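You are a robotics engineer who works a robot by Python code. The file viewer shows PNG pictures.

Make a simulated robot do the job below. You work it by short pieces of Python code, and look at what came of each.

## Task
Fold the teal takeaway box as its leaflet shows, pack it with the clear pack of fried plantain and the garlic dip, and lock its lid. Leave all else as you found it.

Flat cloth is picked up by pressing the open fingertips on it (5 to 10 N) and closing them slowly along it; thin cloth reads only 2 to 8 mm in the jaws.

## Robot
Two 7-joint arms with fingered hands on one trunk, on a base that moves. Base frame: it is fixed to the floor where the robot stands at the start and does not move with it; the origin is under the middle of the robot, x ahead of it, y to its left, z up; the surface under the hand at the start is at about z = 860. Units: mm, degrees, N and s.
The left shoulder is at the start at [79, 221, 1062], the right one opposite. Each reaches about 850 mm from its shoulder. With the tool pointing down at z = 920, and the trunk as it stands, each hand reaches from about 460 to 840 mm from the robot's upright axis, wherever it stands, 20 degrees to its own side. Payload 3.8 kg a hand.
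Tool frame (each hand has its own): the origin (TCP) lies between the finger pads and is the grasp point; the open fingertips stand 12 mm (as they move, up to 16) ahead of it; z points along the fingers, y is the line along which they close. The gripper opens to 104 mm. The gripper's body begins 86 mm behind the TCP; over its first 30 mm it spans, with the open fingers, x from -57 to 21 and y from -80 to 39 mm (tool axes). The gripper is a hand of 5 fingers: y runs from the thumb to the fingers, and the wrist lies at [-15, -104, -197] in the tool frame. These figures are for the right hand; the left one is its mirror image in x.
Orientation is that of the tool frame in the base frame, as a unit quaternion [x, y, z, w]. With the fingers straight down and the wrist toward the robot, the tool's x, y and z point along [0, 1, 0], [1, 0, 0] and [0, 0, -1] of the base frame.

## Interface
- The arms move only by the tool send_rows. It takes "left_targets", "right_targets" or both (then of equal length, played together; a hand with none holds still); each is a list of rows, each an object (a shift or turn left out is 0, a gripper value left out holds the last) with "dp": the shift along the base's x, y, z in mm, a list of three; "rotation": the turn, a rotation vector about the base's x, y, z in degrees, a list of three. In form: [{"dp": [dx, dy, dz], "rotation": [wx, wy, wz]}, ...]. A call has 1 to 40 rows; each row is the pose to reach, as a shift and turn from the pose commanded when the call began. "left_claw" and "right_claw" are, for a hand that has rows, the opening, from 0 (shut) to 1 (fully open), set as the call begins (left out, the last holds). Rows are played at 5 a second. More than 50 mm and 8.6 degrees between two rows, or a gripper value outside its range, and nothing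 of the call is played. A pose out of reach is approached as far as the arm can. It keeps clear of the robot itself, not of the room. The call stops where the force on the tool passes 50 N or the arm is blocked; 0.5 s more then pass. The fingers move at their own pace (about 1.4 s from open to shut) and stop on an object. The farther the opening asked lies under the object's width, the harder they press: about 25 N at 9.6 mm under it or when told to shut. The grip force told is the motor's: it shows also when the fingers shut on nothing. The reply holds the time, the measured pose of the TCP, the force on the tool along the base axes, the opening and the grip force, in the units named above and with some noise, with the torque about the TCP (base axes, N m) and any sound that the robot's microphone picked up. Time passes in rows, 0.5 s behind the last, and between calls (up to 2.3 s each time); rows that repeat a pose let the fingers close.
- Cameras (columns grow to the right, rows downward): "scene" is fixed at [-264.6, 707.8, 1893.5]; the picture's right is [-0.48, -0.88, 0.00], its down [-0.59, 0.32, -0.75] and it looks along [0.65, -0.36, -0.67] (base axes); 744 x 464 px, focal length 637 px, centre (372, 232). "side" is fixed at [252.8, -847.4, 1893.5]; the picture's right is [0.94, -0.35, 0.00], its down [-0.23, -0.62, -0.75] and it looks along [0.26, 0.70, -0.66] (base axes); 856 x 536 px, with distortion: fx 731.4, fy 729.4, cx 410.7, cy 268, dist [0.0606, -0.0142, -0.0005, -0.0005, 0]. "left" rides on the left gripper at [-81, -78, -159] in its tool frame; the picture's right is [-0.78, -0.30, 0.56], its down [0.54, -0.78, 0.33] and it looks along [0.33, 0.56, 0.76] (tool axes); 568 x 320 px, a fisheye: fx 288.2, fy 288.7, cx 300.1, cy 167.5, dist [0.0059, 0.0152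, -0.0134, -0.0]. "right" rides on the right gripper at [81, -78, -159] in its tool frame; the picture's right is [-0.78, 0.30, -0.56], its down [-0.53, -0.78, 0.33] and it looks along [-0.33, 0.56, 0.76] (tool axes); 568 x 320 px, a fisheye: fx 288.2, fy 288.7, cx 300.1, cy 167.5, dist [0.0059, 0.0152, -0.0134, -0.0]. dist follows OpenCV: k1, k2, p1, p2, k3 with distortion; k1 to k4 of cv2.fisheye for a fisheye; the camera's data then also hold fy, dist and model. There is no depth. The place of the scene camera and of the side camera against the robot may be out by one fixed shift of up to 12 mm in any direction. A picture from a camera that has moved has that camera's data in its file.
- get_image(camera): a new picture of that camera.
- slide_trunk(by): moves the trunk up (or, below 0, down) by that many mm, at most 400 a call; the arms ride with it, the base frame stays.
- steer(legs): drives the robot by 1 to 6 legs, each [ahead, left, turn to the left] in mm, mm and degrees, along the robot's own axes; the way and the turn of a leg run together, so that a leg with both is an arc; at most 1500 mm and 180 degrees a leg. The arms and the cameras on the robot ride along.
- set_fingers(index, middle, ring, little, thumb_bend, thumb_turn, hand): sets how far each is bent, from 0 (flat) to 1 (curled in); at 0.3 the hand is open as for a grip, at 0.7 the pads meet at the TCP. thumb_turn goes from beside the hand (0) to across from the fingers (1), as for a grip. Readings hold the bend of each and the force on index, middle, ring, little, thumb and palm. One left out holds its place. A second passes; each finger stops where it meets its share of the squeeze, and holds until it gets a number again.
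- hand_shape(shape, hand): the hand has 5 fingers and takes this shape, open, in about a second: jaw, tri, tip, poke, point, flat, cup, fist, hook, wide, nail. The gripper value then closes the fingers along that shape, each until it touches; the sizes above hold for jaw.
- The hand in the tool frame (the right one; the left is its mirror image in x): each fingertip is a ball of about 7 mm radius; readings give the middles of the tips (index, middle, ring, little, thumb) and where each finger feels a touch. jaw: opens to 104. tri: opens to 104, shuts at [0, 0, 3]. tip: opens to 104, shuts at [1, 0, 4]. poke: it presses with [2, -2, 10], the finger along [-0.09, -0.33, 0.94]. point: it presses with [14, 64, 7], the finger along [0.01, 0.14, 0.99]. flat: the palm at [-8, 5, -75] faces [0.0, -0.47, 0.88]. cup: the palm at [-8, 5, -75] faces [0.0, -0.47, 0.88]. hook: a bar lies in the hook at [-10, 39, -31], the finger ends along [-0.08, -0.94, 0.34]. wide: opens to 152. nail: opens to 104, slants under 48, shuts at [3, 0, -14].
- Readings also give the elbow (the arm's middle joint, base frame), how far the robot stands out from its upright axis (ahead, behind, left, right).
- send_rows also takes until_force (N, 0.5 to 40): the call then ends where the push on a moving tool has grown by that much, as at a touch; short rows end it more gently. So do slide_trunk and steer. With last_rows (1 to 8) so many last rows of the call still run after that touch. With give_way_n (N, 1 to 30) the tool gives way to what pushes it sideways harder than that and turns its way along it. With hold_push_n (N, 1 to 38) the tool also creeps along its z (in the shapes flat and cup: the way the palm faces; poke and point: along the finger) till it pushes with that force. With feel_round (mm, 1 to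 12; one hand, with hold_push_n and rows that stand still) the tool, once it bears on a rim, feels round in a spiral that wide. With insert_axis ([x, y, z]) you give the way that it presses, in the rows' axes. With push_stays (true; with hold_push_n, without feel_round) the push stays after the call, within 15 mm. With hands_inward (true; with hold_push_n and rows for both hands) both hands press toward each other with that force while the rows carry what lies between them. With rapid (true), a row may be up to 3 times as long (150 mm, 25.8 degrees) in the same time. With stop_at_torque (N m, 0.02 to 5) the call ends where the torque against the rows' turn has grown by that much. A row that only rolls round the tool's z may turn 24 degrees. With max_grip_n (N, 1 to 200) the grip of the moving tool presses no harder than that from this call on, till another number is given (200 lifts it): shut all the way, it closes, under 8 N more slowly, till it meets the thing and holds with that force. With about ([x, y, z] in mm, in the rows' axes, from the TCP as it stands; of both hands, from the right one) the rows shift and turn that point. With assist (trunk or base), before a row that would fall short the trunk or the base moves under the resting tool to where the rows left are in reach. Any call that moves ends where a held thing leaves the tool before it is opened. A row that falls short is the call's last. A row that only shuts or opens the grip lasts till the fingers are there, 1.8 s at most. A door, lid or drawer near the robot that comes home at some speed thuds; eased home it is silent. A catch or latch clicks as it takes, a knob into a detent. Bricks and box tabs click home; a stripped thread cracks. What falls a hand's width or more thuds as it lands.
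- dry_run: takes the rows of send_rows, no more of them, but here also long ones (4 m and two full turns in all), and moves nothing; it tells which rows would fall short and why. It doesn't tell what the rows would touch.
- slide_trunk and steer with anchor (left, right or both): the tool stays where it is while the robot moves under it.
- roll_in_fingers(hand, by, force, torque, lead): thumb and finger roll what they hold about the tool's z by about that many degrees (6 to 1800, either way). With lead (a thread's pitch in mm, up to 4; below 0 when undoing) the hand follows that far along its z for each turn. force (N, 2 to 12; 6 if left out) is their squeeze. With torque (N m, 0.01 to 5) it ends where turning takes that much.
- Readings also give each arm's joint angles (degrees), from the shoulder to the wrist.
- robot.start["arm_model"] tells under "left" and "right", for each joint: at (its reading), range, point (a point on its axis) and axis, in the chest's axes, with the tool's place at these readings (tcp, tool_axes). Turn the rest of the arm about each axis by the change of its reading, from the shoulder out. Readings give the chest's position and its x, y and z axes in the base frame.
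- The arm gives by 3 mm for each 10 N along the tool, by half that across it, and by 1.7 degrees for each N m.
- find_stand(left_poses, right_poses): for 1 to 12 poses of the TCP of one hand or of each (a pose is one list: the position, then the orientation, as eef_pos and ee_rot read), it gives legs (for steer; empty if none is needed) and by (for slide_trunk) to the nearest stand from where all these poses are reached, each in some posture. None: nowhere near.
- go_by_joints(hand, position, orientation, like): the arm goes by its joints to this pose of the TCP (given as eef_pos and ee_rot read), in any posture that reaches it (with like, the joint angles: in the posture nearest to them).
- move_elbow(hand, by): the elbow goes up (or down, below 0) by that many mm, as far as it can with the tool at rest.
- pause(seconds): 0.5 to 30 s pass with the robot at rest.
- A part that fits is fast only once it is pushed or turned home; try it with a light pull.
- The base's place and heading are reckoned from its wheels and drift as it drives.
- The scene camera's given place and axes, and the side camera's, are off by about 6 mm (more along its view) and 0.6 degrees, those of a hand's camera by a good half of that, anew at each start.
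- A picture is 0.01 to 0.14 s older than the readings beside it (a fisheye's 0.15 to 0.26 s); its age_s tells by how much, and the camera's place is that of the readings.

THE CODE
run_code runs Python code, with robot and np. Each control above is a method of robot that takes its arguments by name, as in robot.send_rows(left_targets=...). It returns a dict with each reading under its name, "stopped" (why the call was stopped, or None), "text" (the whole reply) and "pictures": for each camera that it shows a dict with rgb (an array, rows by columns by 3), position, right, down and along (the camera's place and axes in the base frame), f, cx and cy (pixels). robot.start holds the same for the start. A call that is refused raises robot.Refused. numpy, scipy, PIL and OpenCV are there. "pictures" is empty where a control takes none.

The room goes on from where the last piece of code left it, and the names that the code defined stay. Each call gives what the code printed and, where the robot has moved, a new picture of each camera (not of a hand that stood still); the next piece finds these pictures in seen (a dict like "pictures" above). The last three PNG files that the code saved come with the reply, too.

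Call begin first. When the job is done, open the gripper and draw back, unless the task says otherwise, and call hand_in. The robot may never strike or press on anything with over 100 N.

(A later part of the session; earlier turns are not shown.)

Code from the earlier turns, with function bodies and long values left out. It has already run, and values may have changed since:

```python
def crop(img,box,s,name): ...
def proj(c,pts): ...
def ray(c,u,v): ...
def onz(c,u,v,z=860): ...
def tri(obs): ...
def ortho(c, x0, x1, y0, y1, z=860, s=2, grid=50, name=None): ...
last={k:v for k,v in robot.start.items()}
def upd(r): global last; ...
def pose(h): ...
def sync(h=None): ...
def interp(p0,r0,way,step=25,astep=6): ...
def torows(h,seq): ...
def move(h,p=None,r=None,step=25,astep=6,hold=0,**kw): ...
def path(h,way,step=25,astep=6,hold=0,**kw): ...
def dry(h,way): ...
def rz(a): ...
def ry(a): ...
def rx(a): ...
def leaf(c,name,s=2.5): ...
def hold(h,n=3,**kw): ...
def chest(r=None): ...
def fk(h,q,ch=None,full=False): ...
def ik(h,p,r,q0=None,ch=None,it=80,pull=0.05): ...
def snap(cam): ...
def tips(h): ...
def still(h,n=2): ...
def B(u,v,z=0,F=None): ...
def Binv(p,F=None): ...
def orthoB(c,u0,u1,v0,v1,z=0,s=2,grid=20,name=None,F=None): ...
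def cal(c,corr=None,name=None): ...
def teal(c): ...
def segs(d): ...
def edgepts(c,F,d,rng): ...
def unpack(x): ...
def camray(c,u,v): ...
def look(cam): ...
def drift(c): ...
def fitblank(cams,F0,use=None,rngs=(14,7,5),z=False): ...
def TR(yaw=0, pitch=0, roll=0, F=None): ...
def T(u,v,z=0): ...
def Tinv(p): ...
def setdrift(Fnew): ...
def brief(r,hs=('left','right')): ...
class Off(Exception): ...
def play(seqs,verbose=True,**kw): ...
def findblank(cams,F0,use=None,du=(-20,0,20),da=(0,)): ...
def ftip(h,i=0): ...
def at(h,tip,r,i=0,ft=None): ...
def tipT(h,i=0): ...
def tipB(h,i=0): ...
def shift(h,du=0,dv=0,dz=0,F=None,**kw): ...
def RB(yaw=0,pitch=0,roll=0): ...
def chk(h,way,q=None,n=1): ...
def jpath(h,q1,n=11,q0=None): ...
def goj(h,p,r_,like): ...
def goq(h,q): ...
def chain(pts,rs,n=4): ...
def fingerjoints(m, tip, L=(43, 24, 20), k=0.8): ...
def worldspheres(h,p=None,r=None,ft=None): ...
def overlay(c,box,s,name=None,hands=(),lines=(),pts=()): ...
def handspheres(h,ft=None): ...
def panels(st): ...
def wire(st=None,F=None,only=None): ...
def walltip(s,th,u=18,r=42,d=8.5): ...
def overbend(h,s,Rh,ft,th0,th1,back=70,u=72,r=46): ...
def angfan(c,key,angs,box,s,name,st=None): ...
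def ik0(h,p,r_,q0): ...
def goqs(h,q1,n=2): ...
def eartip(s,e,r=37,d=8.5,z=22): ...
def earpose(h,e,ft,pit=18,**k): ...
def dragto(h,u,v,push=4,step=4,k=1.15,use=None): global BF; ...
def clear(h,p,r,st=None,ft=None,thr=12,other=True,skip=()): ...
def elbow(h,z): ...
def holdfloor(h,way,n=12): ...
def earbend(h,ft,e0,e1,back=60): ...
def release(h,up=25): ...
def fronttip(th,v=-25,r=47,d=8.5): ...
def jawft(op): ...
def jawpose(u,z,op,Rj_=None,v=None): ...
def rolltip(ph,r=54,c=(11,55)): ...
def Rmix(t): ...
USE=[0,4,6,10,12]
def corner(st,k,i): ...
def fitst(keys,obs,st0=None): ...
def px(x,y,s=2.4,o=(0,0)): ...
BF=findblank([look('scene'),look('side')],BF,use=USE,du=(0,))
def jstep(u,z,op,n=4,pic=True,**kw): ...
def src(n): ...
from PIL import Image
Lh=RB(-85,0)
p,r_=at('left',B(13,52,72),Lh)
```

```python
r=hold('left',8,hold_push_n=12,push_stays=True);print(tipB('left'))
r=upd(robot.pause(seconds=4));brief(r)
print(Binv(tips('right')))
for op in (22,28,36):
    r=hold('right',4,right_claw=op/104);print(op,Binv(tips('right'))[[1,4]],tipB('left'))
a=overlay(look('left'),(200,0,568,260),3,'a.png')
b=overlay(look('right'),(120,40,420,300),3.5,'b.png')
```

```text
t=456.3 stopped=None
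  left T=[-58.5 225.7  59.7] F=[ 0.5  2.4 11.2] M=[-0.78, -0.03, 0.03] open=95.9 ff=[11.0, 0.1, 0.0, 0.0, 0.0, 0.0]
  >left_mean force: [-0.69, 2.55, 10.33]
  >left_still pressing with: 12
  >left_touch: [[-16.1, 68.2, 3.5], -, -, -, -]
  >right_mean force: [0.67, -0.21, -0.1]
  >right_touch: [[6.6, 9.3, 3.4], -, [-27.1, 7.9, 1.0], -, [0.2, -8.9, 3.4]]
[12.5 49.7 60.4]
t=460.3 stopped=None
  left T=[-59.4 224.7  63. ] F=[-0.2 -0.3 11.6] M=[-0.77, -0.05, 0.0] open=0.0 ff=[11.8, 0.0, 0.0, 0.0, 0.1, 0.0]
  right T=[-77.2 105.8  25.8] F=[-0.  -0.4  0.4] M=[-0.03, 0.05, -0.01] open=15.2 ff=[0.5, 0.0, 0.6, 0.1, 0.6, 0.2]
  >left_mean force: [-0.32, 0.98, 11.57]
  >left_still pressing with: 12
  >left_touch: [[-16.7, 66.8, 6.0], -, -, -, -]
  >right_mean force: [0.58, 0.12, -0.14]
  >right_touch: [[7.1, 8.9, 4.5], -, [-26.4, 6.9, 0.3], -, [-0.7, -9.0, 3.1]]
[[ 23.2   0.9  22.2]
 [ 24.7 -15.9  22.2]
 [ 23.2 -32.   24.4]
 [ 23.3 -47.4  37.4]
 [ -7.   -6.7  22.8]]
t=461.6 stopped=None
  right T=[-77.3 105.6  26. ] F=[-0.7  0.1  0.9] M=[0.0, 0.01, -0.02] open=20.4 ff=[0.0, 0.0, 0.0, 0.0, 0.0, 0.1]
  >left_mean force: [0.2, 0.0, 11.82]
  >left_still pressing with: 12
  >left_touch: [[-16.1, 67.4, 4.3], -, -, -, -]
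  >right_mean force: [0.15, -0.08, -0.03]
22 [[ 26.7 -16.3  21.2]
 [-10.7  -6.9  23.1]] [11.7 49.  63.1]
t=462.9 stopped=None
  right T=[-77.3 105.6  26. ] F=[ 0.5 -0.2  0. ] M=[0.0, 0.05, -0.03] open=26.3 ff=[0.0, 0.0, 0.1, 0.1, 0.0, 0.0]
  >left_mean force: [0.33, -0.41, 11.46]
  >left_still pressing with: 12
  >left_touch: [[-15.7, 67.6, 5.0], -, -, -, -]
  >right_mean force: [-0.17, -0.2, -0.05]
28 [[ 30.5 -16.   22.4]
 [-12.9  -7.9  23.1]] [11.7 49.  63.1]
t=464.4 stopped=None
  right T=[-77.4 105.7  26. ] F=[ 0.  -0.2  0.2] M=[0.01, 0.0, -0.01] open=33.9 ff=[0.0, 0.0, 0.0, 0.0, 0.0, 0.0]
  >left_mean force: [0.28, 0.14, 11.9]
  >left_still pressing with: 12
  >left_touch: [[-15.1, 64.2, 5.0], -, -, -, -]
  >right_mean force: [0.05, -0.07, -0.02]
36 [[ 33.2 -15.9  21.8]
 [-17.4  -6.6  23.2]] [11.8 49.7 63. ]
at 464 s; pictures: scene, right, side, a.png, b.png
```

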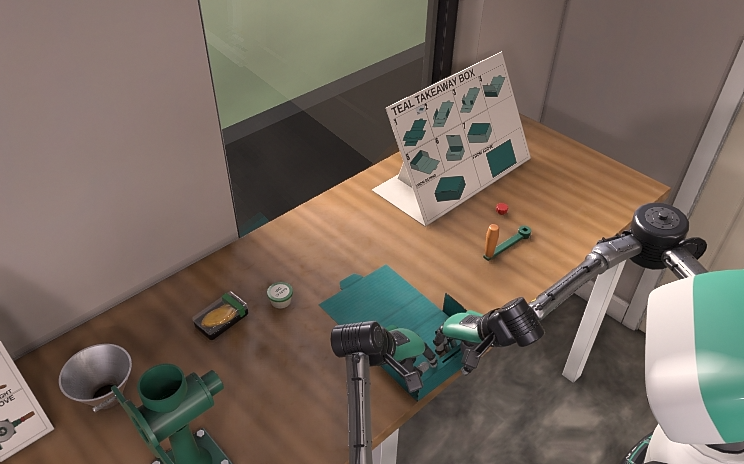

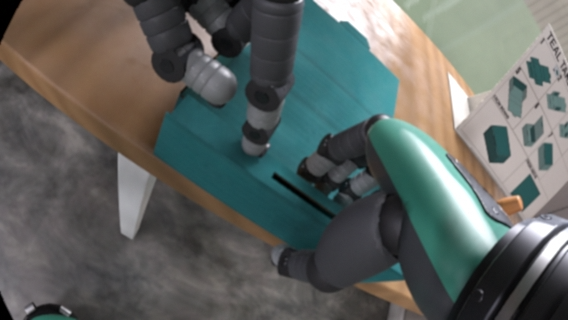

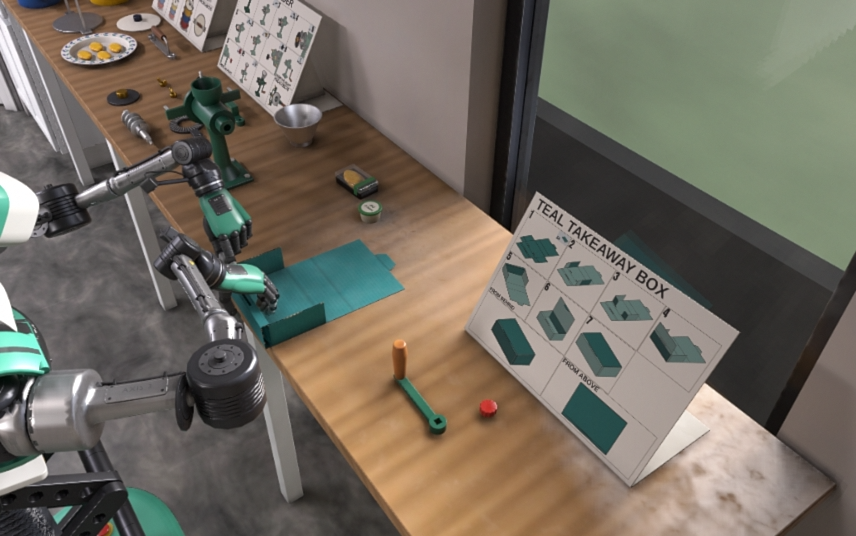

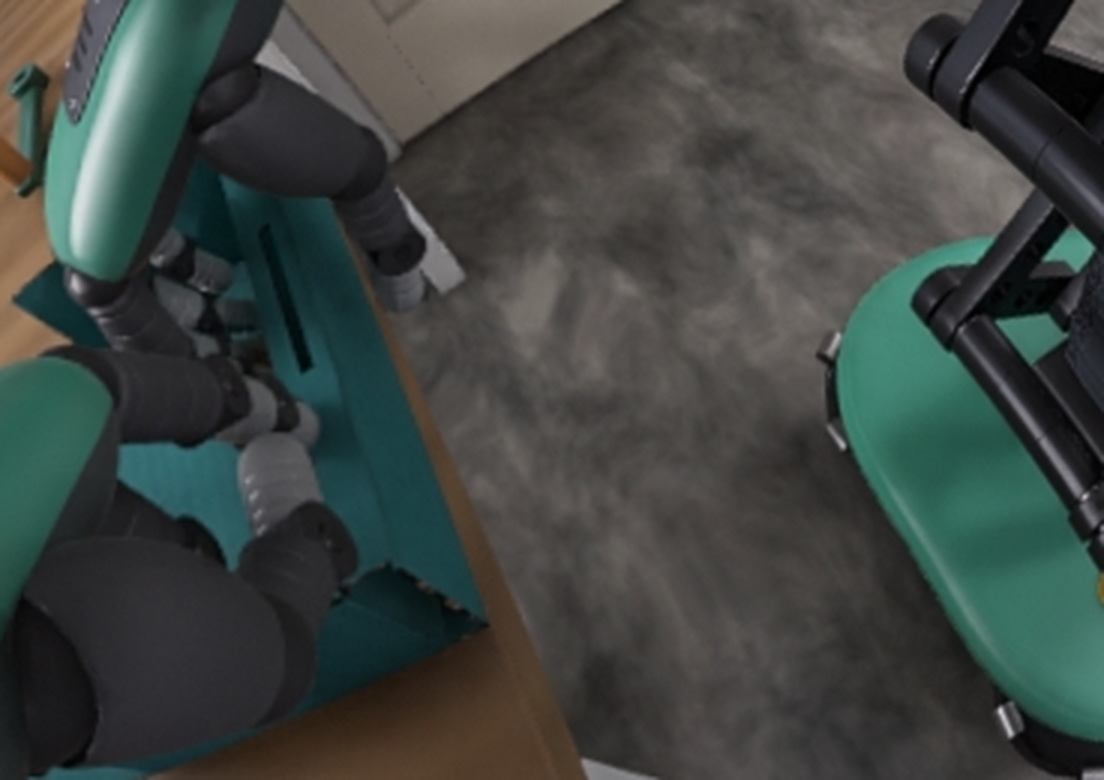

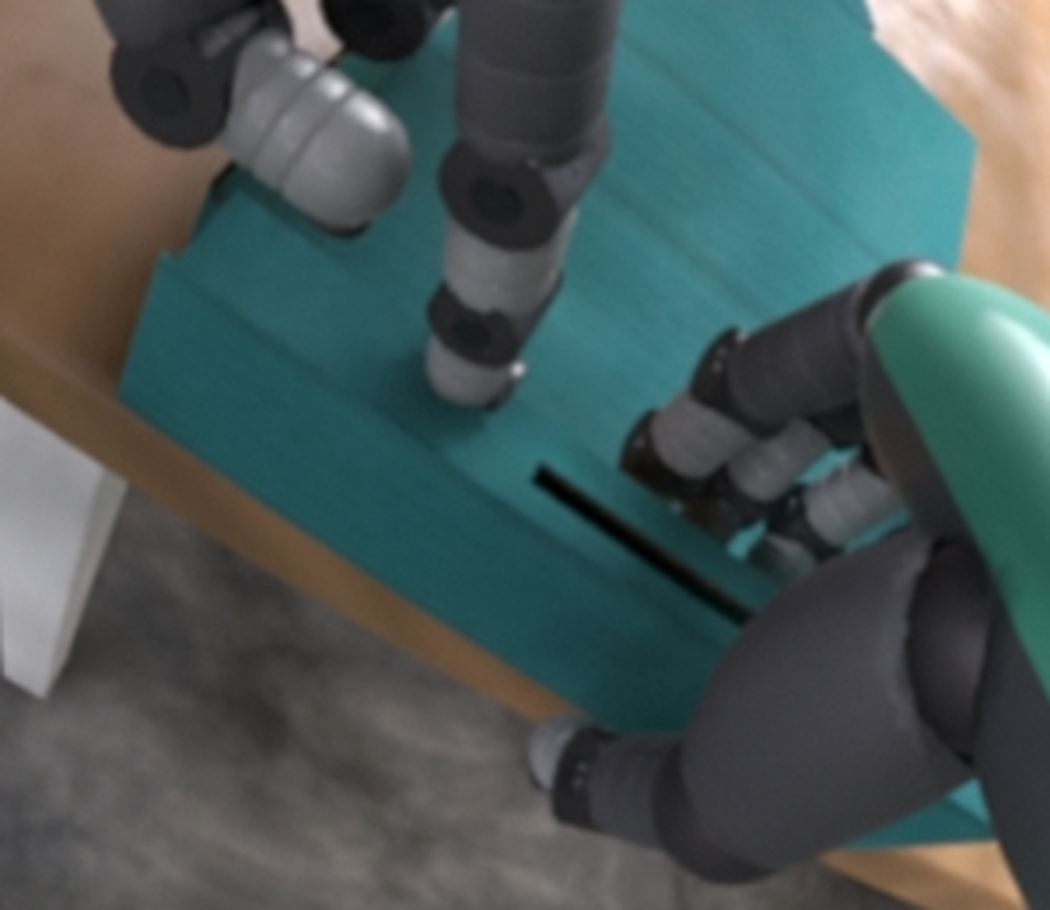

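```python
for n in (6,2):
    r=hold('left',5,hold_push_n=n,push_stays=True);print(n,tipB('left'))
sync('left')
r=shift('left',dz=6,step=1,hold=2);print(tipB('left'))
r=upd(robot.pause(seconds=2));brief(r)
a=overlay(look('left'),(200,0,568,260),3,'a.png')
b=overlay(look('right'),(120,40,420,300),3.5,'b.png')
```

```text
t=465.6 stopped=None
  left T=[-59.  223.8  62.5] F=[ 1.  -1.1  6.8] M=[-0.48, -0.05, 0.04] open=95.9 ff=[7.3, 0.2, 0.0, 0.0, 0.0, 0.1]
  >left_mean force: [0.4, -1.03, 7.59]
  >left_still pressing with: 6
  >left_touch: [[-15.9, 66.2, 5.6], -, -, -, -]
  >right_mean force: [0.13, 0.26, -0.23]
6 [14.1 48.8 61.9]
t=467.0 stopped=None
  left T=[-58.4 225.4  64.5] F=[ 0.5 -0.9  3.9] M=[-0.24, 0.01, 0.04] open=95.9 ff=[3.7, 0.0, 0.0, 0.0, 0.0, 0.1]
  >left_mean force: [0.68, -1.34, 4.59]
  >left_still pressing with: 2
  >left_touch: [[-16.3, 62.9, 5.8], -, -, -, -]
  >right_mean force: [0.14, 0.08, 0.09]
2 [12.7 54.2 62. ]
t=468.7 stopped=None
  left T=[-58.8 227.9  70.3] F=[ 0.5 -0.4  0.8] M=[-0.02, -0.02, -0.01] open=0.0 ff=[0.1, 0.0, 0.1, 0.0, 0.1, 0.0]
  >left_mean force: [0.09, -0.08, -0.24]
  >right_mean force: [0.39, -0.09, 0.12]
[12.2 52.9 69.4]
t=470.7 stopped=None
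  left T=[-58.6 227.7  70. ] F=[-0.  -0.9 -0.5] M=[-0.03, 0.01, -0.02] open=0.0 ff=[0.0, 0.0, 0.1, 0.0, 0.0, 0.0]
  right T=[-78.1 105.6  26. ] F=[0.  0.9 0.3] M=[-0.02, -0.01, 0.01] open=33.9 ff=[0.0, 0.1, 0.0, 0.1, 0.0, 0.1]
  >left_mean force: [-0.03, -0.13, -0.01]
  >right_mean force: [0.05, 0.06, -0.05]
at 471 s; pictures: scene, left, side, a.png, b.png
```

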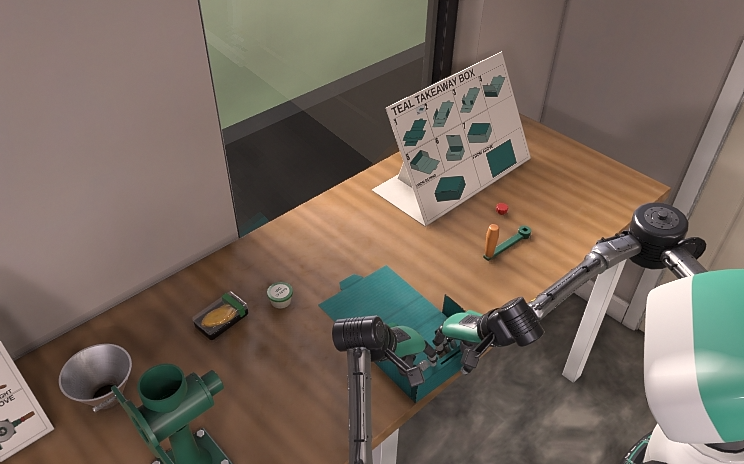

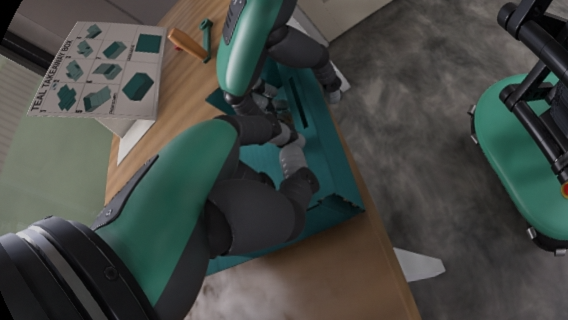

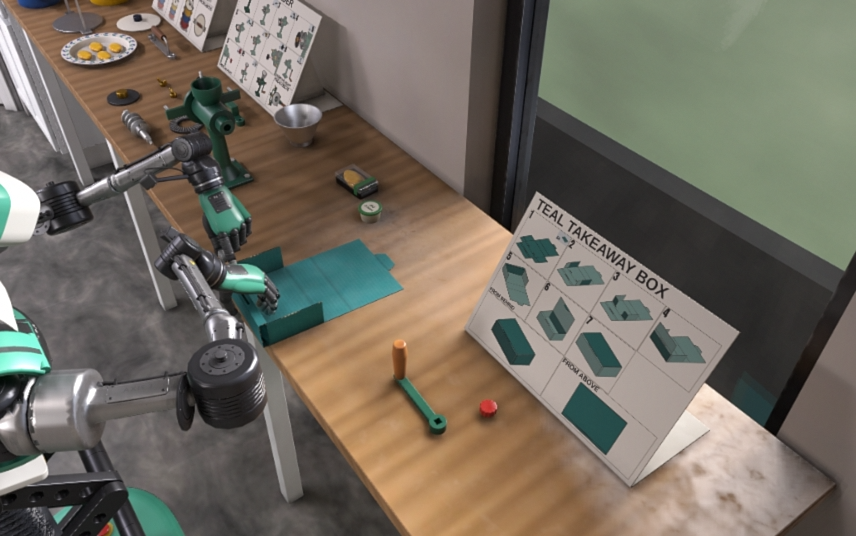

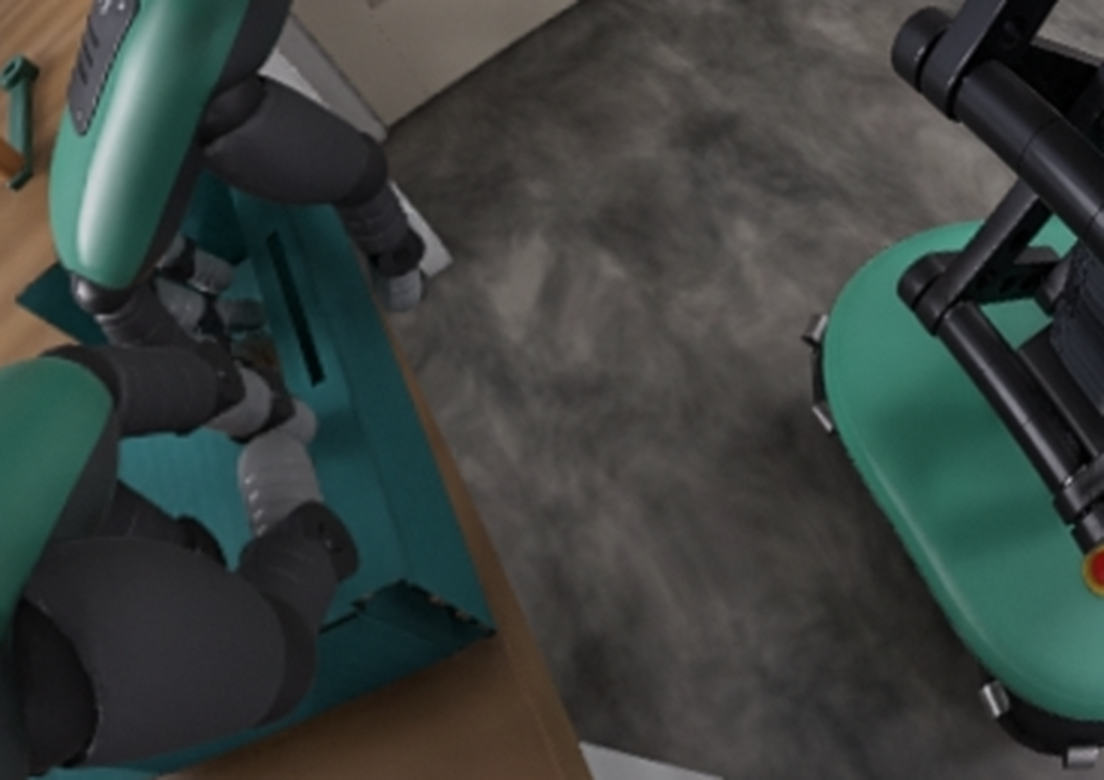

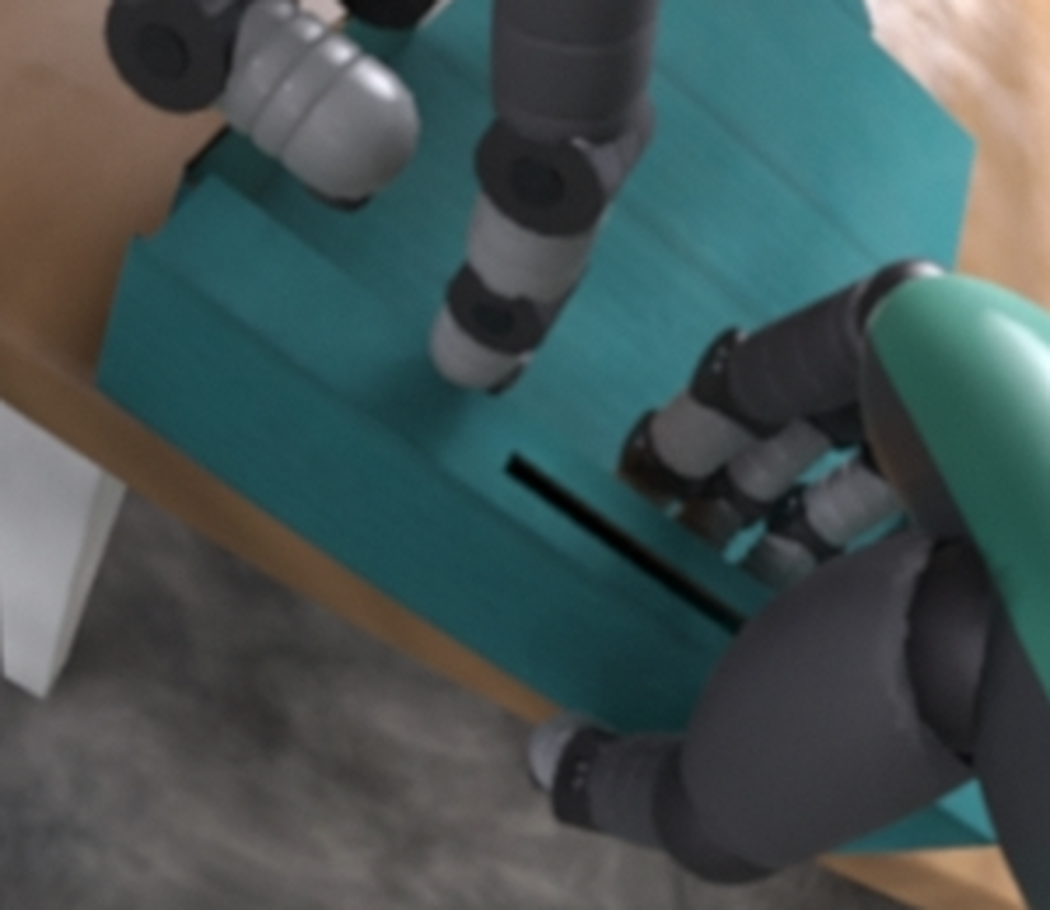

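```python
p,r_=at('left',B(13,52,100),Lh)
p2,r2=at('left',B(103,3,100),RB(-95,0))
p3,r3=at('left',B(103,3,25),RB(-95,0))
for pp,rr in ((p,r_),(p2,r2),(p3,r3)): print(clear('left',pp,rr))
r=path('left',[(p,r_),(p2,r2),(p3,r3)],step=20,hold=2)
a=overlay(look('left'),(300,0,568,220),4,'a.png')
```

```text
[]
[]
[]
t=473.6 stopped=None
  left T=[ 39.9 172.4  22.7] F=[-1.1 -0.1  0.2] M=[0.01, -0.02, -0.01] open=0.0 ff=[0.0, 0.0, 0.0, 0.0, 0.0, 0.1]
  >left_mean force: [0.54, -0.18, 0.1]
  >right_mean force: [0.5, 0.41, 0.17]
at 474 s; pictures: scene, left, side, a.png
```

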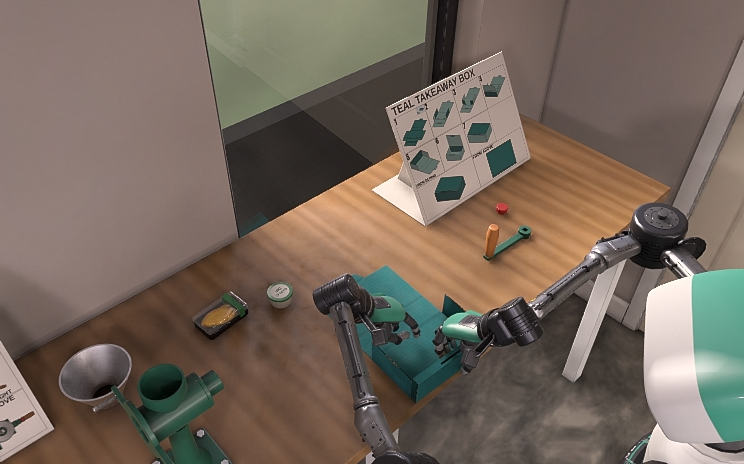

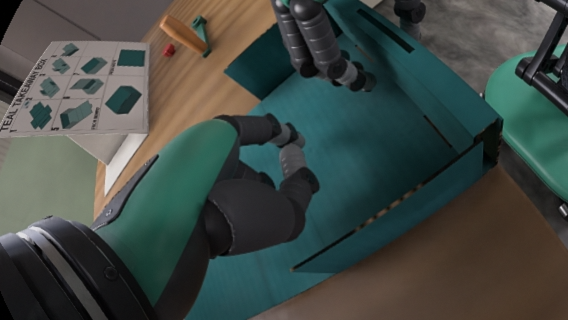

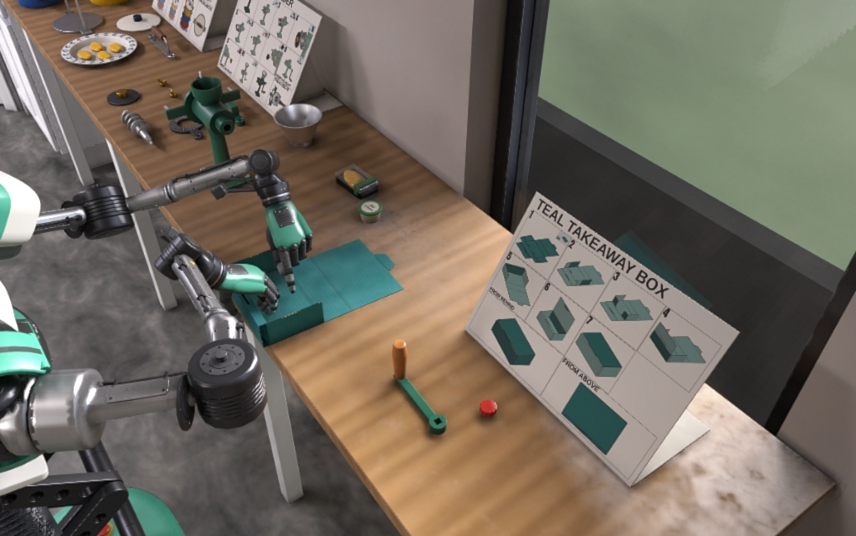

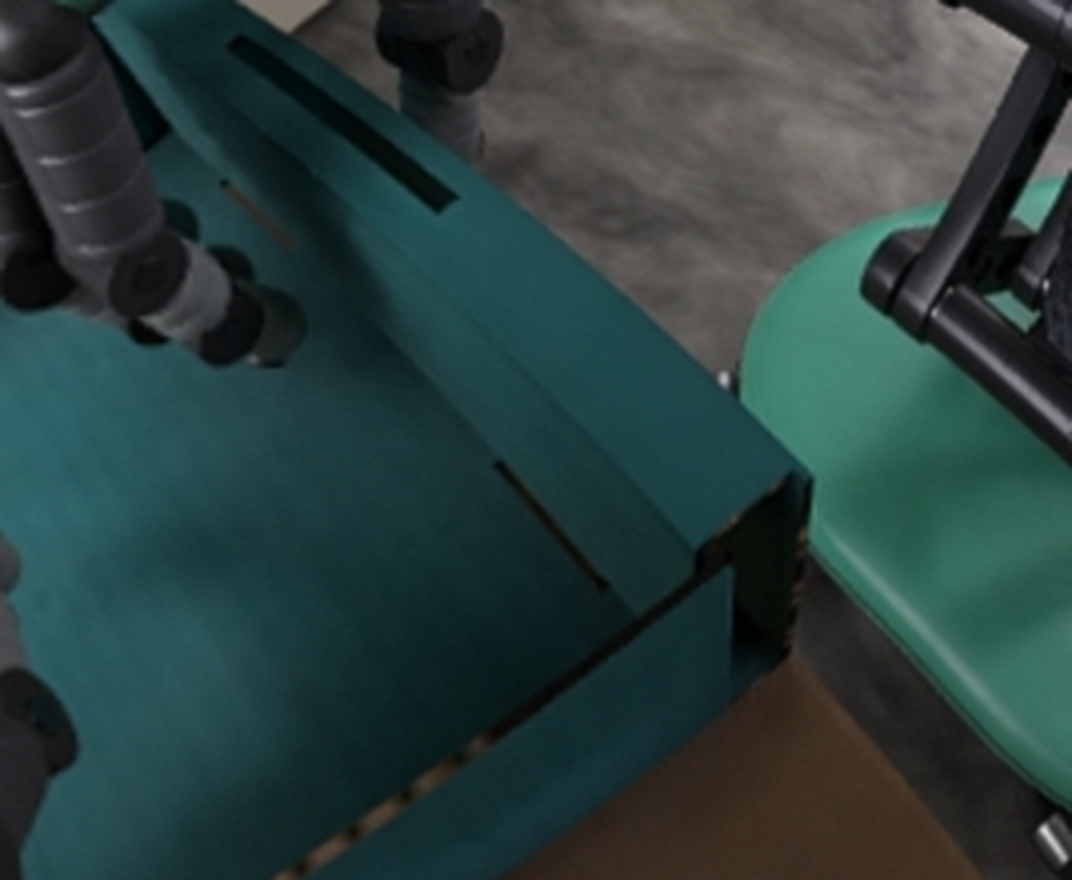

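```python
r=hold('right',4,right_claw=46/104)
print(Binv(tips('right')))
r=shift('right',dz=70,step=8,hold=2)
r=upd(robot.pause(seconds=2));brief(r)
a=overlay(look('left'),(300,0,568,220),4,'a.png')
b=overlay(look('right'),(120,40,420,300),3.5,'b.png')
```

```text
t=475.0 stopped=None
  right T=[-78.1 105.6  25.9] F=[ 0.2 -0.   0.7] M=[0.0, 0.02, -0.01] open=44.6 ff=[0.1, 0.1, 0.0, 0.0, 0.1, 0.0]
  >left_mean force: [0.07, -0.34, -0.21]
  >right_mean force: [0.17, -0.13, 0.01]
[[ 37.5   1.5  21.3]
 [ 38.4 -15.6  22.4]
 [ 39.2 -32.8  25.9]
 [ 42.4 -46.4  38.1]
 [-22.7  -8.2  22.9]]
t=477.6 stopped=None
  right T=[-78.  107.   96.1] F=[ 0.1 -0.1 -0.5] M=[-0.02, -0.01, 0.02] open=44.8 ff=[0.0, 0.0, 0.1, 0.0, 0.1, 0.0]
  >left_mean force: [0.01, -0.07, -0.02]
  >right_mean force: [0.35, -0.09, 0.17]
t=479.6 stopped=None
  left T=[ 39.6 172.5  22.7] F=[-1.  -1.1  0.9] M=[0.01, 0.03, 0.03] open=0.0 ff=[0.0, 0.1, 0.0, 0.0, 0.0, 0.1]
  right T=[-78.  106.9  95.9] F=[-0.7  0.2 -0.2] M=[-0.02, 0.02, -0.01] open=44.8 ff=[0.1, 0.1, 0.0, 0.0, 0.1, 0.0]
  >left_mean force: [-0.03, 0.0, 0.03]
  >right_mean force: [-0.06, 0.04, -0.03]
at 480 s; pictures: scene, right, side, a.png, b.png
```

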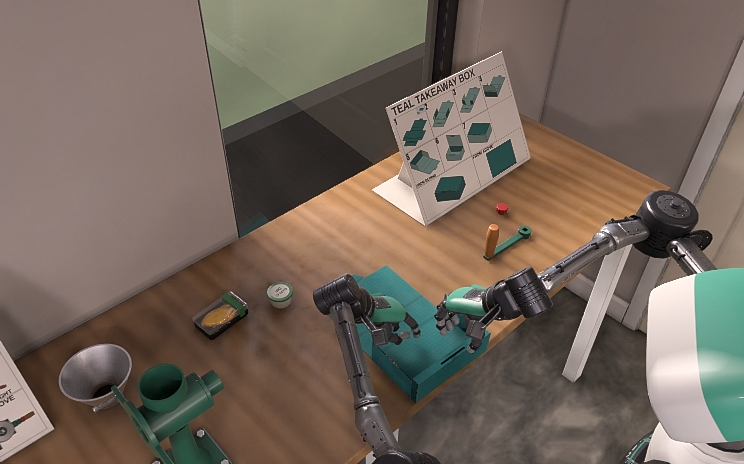

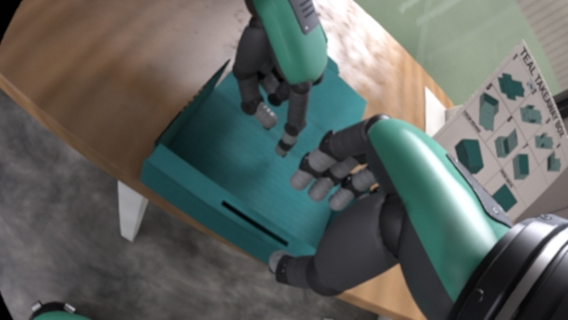

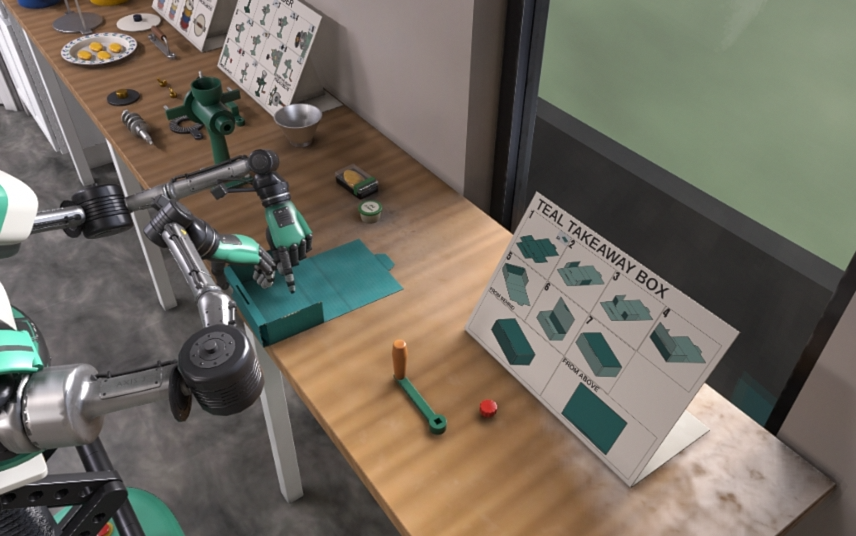

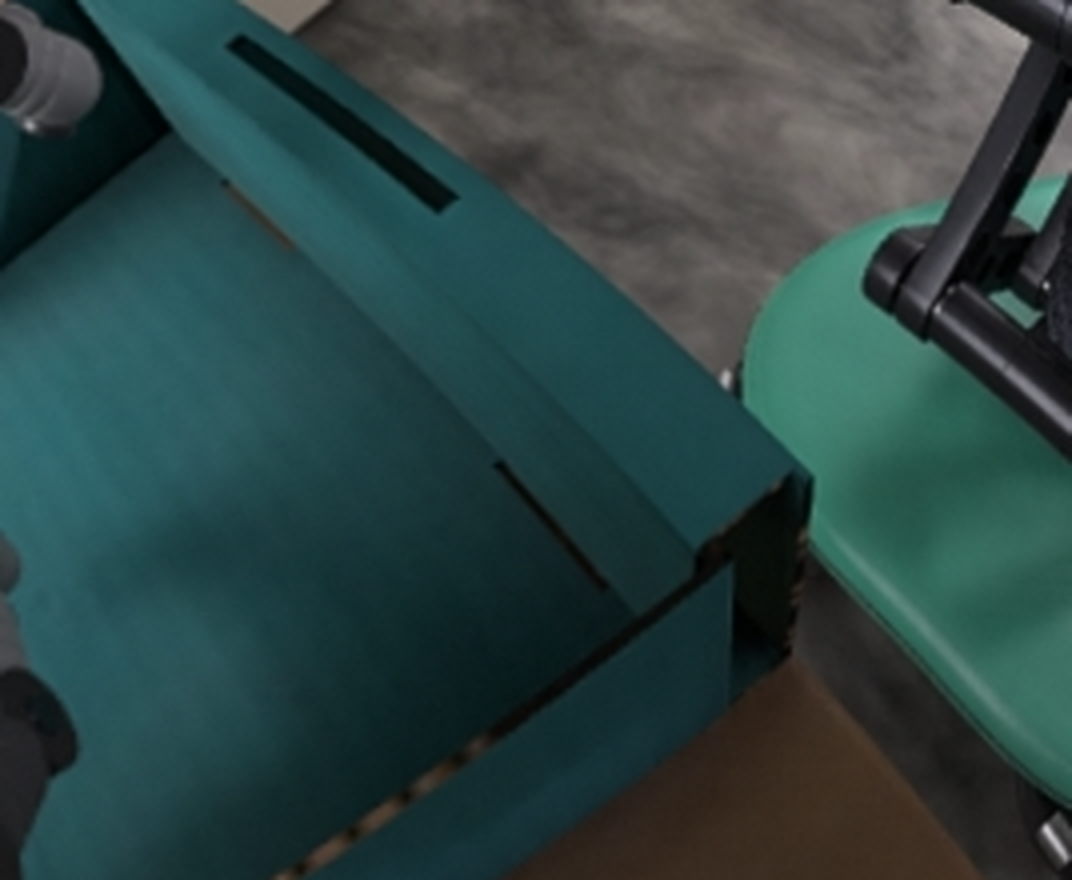

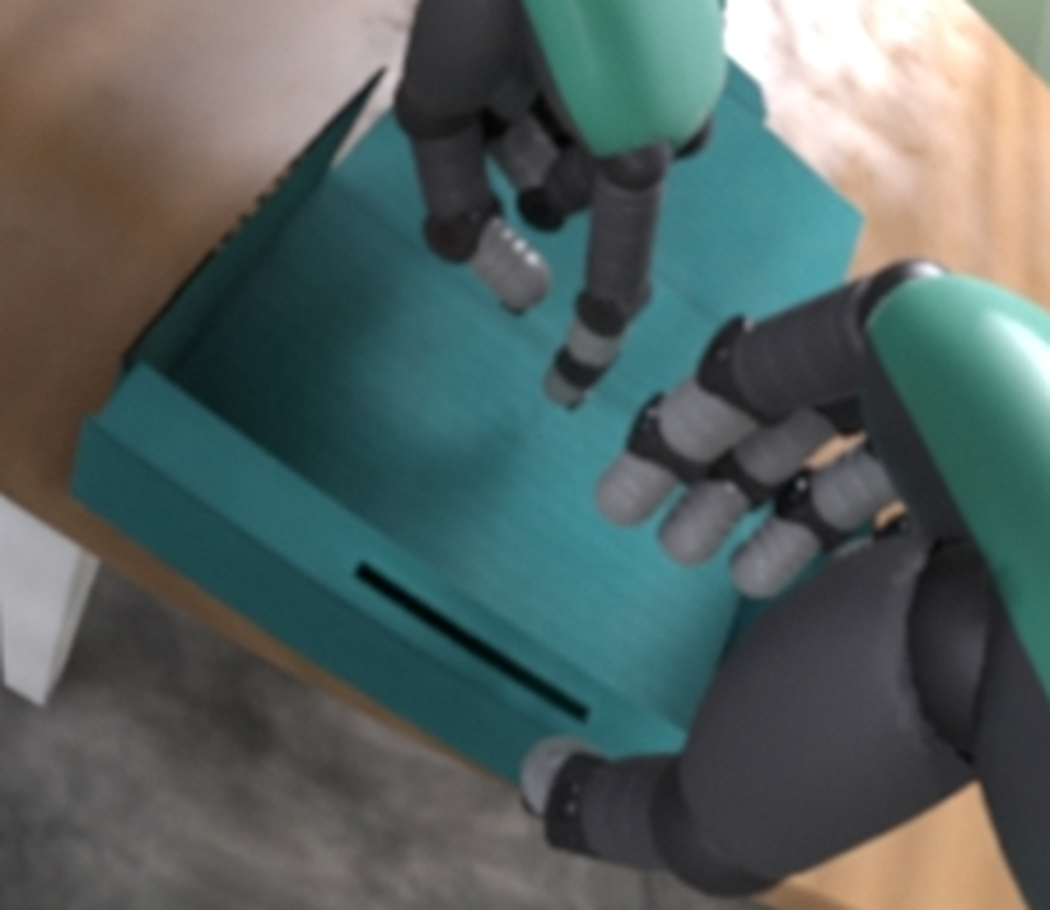

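```python
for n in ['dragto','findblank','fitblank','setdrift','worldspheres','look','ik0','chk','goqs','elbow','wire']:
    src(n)
r=shift('right',dv=-60,dz=50,step=20,hold=1)
r=upd(robot.hand_shape(shape='hook',hand='right'));print(r['right_fingertips'],r['right_bend'],r['right_opening'])
```

```text
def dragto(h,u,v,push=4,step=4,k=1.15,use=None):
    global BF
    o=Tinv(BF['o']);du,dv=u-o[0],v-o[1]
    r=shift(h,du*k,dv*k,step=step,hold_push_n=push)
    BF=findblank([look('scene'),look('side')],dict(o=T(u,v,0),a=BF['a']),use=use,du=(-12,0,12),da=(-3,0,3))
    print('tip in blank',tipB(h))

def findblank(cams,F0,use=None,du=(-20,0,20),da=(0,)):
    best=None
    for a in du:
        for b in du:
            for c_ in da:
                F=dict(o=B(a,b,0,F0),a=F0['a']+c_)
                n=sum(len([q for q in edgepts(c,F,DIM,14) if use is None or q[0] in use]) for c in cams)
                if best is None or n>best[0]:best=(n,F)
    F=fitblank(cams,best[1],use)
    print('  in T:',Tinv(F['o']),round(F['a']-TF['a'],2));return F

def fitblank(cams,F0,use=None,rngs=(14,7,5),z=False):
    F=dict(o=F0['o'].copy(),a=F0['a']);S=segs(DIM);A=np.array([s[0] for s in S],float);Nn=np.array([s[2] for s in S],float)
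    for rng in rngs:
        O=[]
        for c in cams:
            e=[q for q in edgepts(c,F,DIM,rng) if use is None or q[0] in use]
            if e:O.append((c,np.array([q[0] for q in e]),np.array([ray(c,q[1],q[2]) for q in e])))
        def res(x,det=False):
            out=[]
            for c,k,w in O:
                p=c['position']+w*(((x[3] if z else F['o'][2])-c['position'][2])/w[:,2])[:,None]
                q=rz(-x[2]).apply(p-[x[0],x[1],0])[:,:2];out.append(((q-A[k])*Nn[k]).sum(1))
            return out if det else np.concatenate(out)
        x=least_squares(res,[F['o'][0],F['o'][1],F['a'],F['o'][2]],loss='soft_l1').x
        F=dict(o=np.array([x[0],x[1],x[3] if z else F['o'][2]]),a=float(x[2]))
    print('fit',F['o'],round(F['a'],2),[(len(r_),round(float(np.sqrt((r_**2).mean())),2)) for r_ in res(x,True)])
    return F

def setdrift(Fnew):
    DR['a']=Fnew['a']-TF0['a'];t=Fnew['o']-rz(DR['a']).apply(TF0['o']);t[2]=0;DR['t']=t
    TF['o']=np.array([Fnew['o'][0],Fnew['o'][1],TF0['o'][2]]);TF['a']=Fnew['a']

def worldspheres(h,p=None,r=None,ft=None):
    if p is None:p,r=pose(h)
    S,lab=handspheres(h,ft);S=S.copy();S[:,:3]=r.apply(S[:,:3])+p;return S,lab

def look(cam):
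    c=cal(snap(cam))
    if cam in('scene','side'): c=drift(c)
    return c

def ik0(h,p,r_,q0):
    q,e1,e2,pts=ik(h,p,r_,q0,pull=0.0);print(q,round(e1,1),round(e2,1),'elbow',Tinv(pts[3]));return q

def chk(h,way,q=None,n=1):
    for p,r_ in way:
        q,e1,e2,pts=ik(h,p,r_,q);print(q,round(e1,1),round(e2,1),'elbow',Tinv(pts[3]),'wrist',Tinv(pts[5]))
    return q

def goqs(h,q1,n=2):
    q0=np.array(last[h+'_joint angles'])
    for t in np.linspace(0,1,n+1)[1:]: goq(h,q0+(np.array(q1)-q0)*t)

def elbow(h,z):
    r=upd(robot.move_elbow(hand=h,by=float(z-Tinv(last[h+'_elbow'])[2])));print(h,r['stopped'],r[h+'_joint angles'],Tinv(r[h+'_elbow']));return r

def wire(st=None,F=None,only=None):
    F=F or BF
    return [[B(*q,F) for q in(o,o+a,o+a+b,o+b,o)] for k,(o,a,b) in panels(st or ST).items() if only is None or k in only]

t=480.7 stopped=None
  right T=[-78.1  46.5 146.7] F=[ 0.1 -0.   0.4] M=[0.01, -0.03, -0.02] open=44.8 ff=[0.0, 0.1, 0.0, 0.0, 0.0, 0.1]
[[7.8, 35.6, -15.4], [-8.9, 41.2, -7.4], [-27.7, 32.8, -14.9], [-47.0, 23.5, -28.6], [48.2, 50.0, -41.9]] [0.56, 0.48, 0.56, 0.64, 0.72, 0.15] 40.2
at 482 s; pictures: scene, right, side
```

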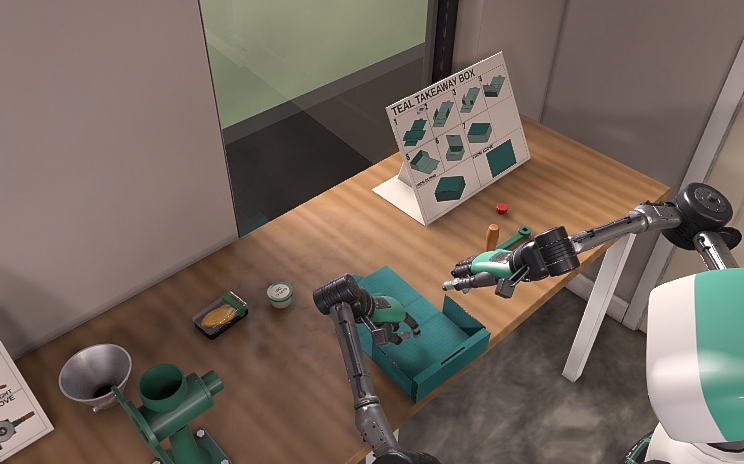

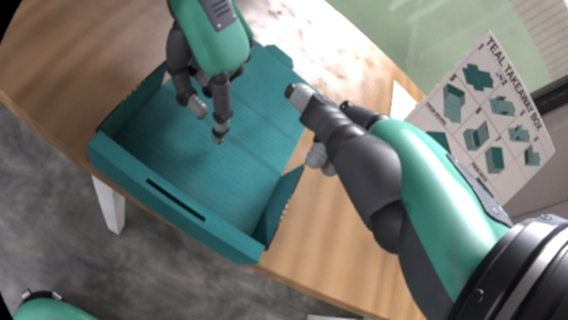

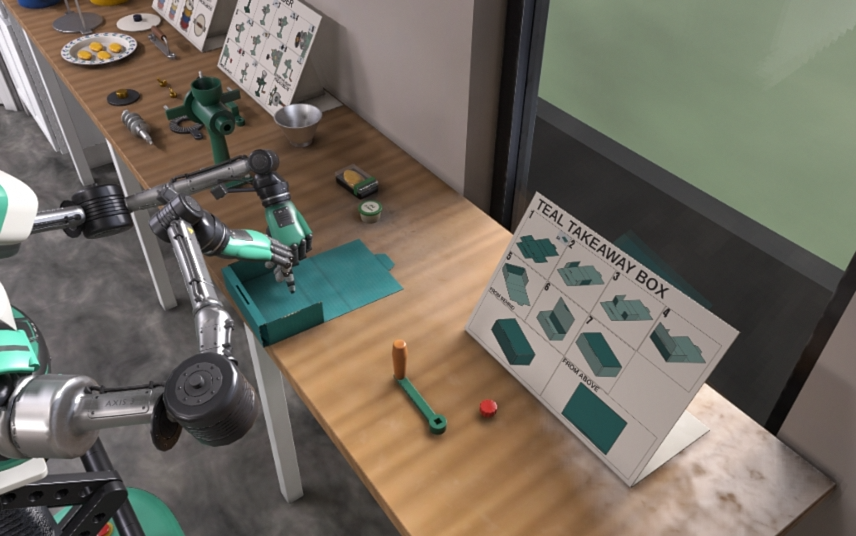

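```python
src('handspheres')
BF=findblank([look('scene'),look('side')],BF,use=USE,du=(0,))
ims=[overlay(look('left'),(200,0,420,160),3,hands=('right',))]
r=upd(robot.set_fingers(hand='right',index=0.76,middle=0.76,ring=0.76,little=0.9));print(r['right_fingertips'],r['right_bend'])
S,lab=handspheres('right');print(S[lab=='middle'])
c=look('side');Image.fromarray(c['rgb']).crop((200,180,340,320)).resize((840,840),Image.LANCZOS).save('a.png')
overlay(look('right'),(150,0,450,260),3,'b.png',lines=wire(only=['floor','back','lid','tg','top']));
```

```text
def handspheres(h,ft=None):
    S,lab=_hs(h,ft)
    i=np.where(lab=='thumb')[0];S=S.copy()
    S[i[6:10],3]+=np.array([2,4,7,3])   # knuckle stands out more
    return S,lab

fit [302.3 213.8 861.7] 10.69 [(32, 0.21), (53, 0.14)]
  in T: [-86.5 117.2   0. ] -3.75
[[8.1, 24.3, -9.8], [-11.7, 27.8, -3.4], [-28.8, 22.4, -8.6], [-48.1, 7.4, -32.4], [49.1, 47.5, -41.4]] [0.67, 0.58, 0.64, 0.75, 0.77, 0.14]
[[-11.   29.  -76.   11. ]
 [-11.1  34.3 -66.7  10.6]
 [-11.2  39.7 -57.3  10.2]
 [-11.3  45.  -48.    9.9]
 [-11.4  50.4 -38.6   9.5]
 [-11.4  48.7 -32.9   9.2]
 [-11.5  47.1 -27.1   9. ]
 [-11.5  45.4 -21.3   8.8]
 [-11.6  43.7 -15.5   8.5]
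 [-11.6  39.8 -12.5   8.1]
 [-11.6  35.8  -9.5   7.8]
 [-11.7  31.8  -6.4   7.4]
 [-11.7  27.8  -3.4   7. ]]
at 484 s; pictures: scene, side, a.png, b.png
```

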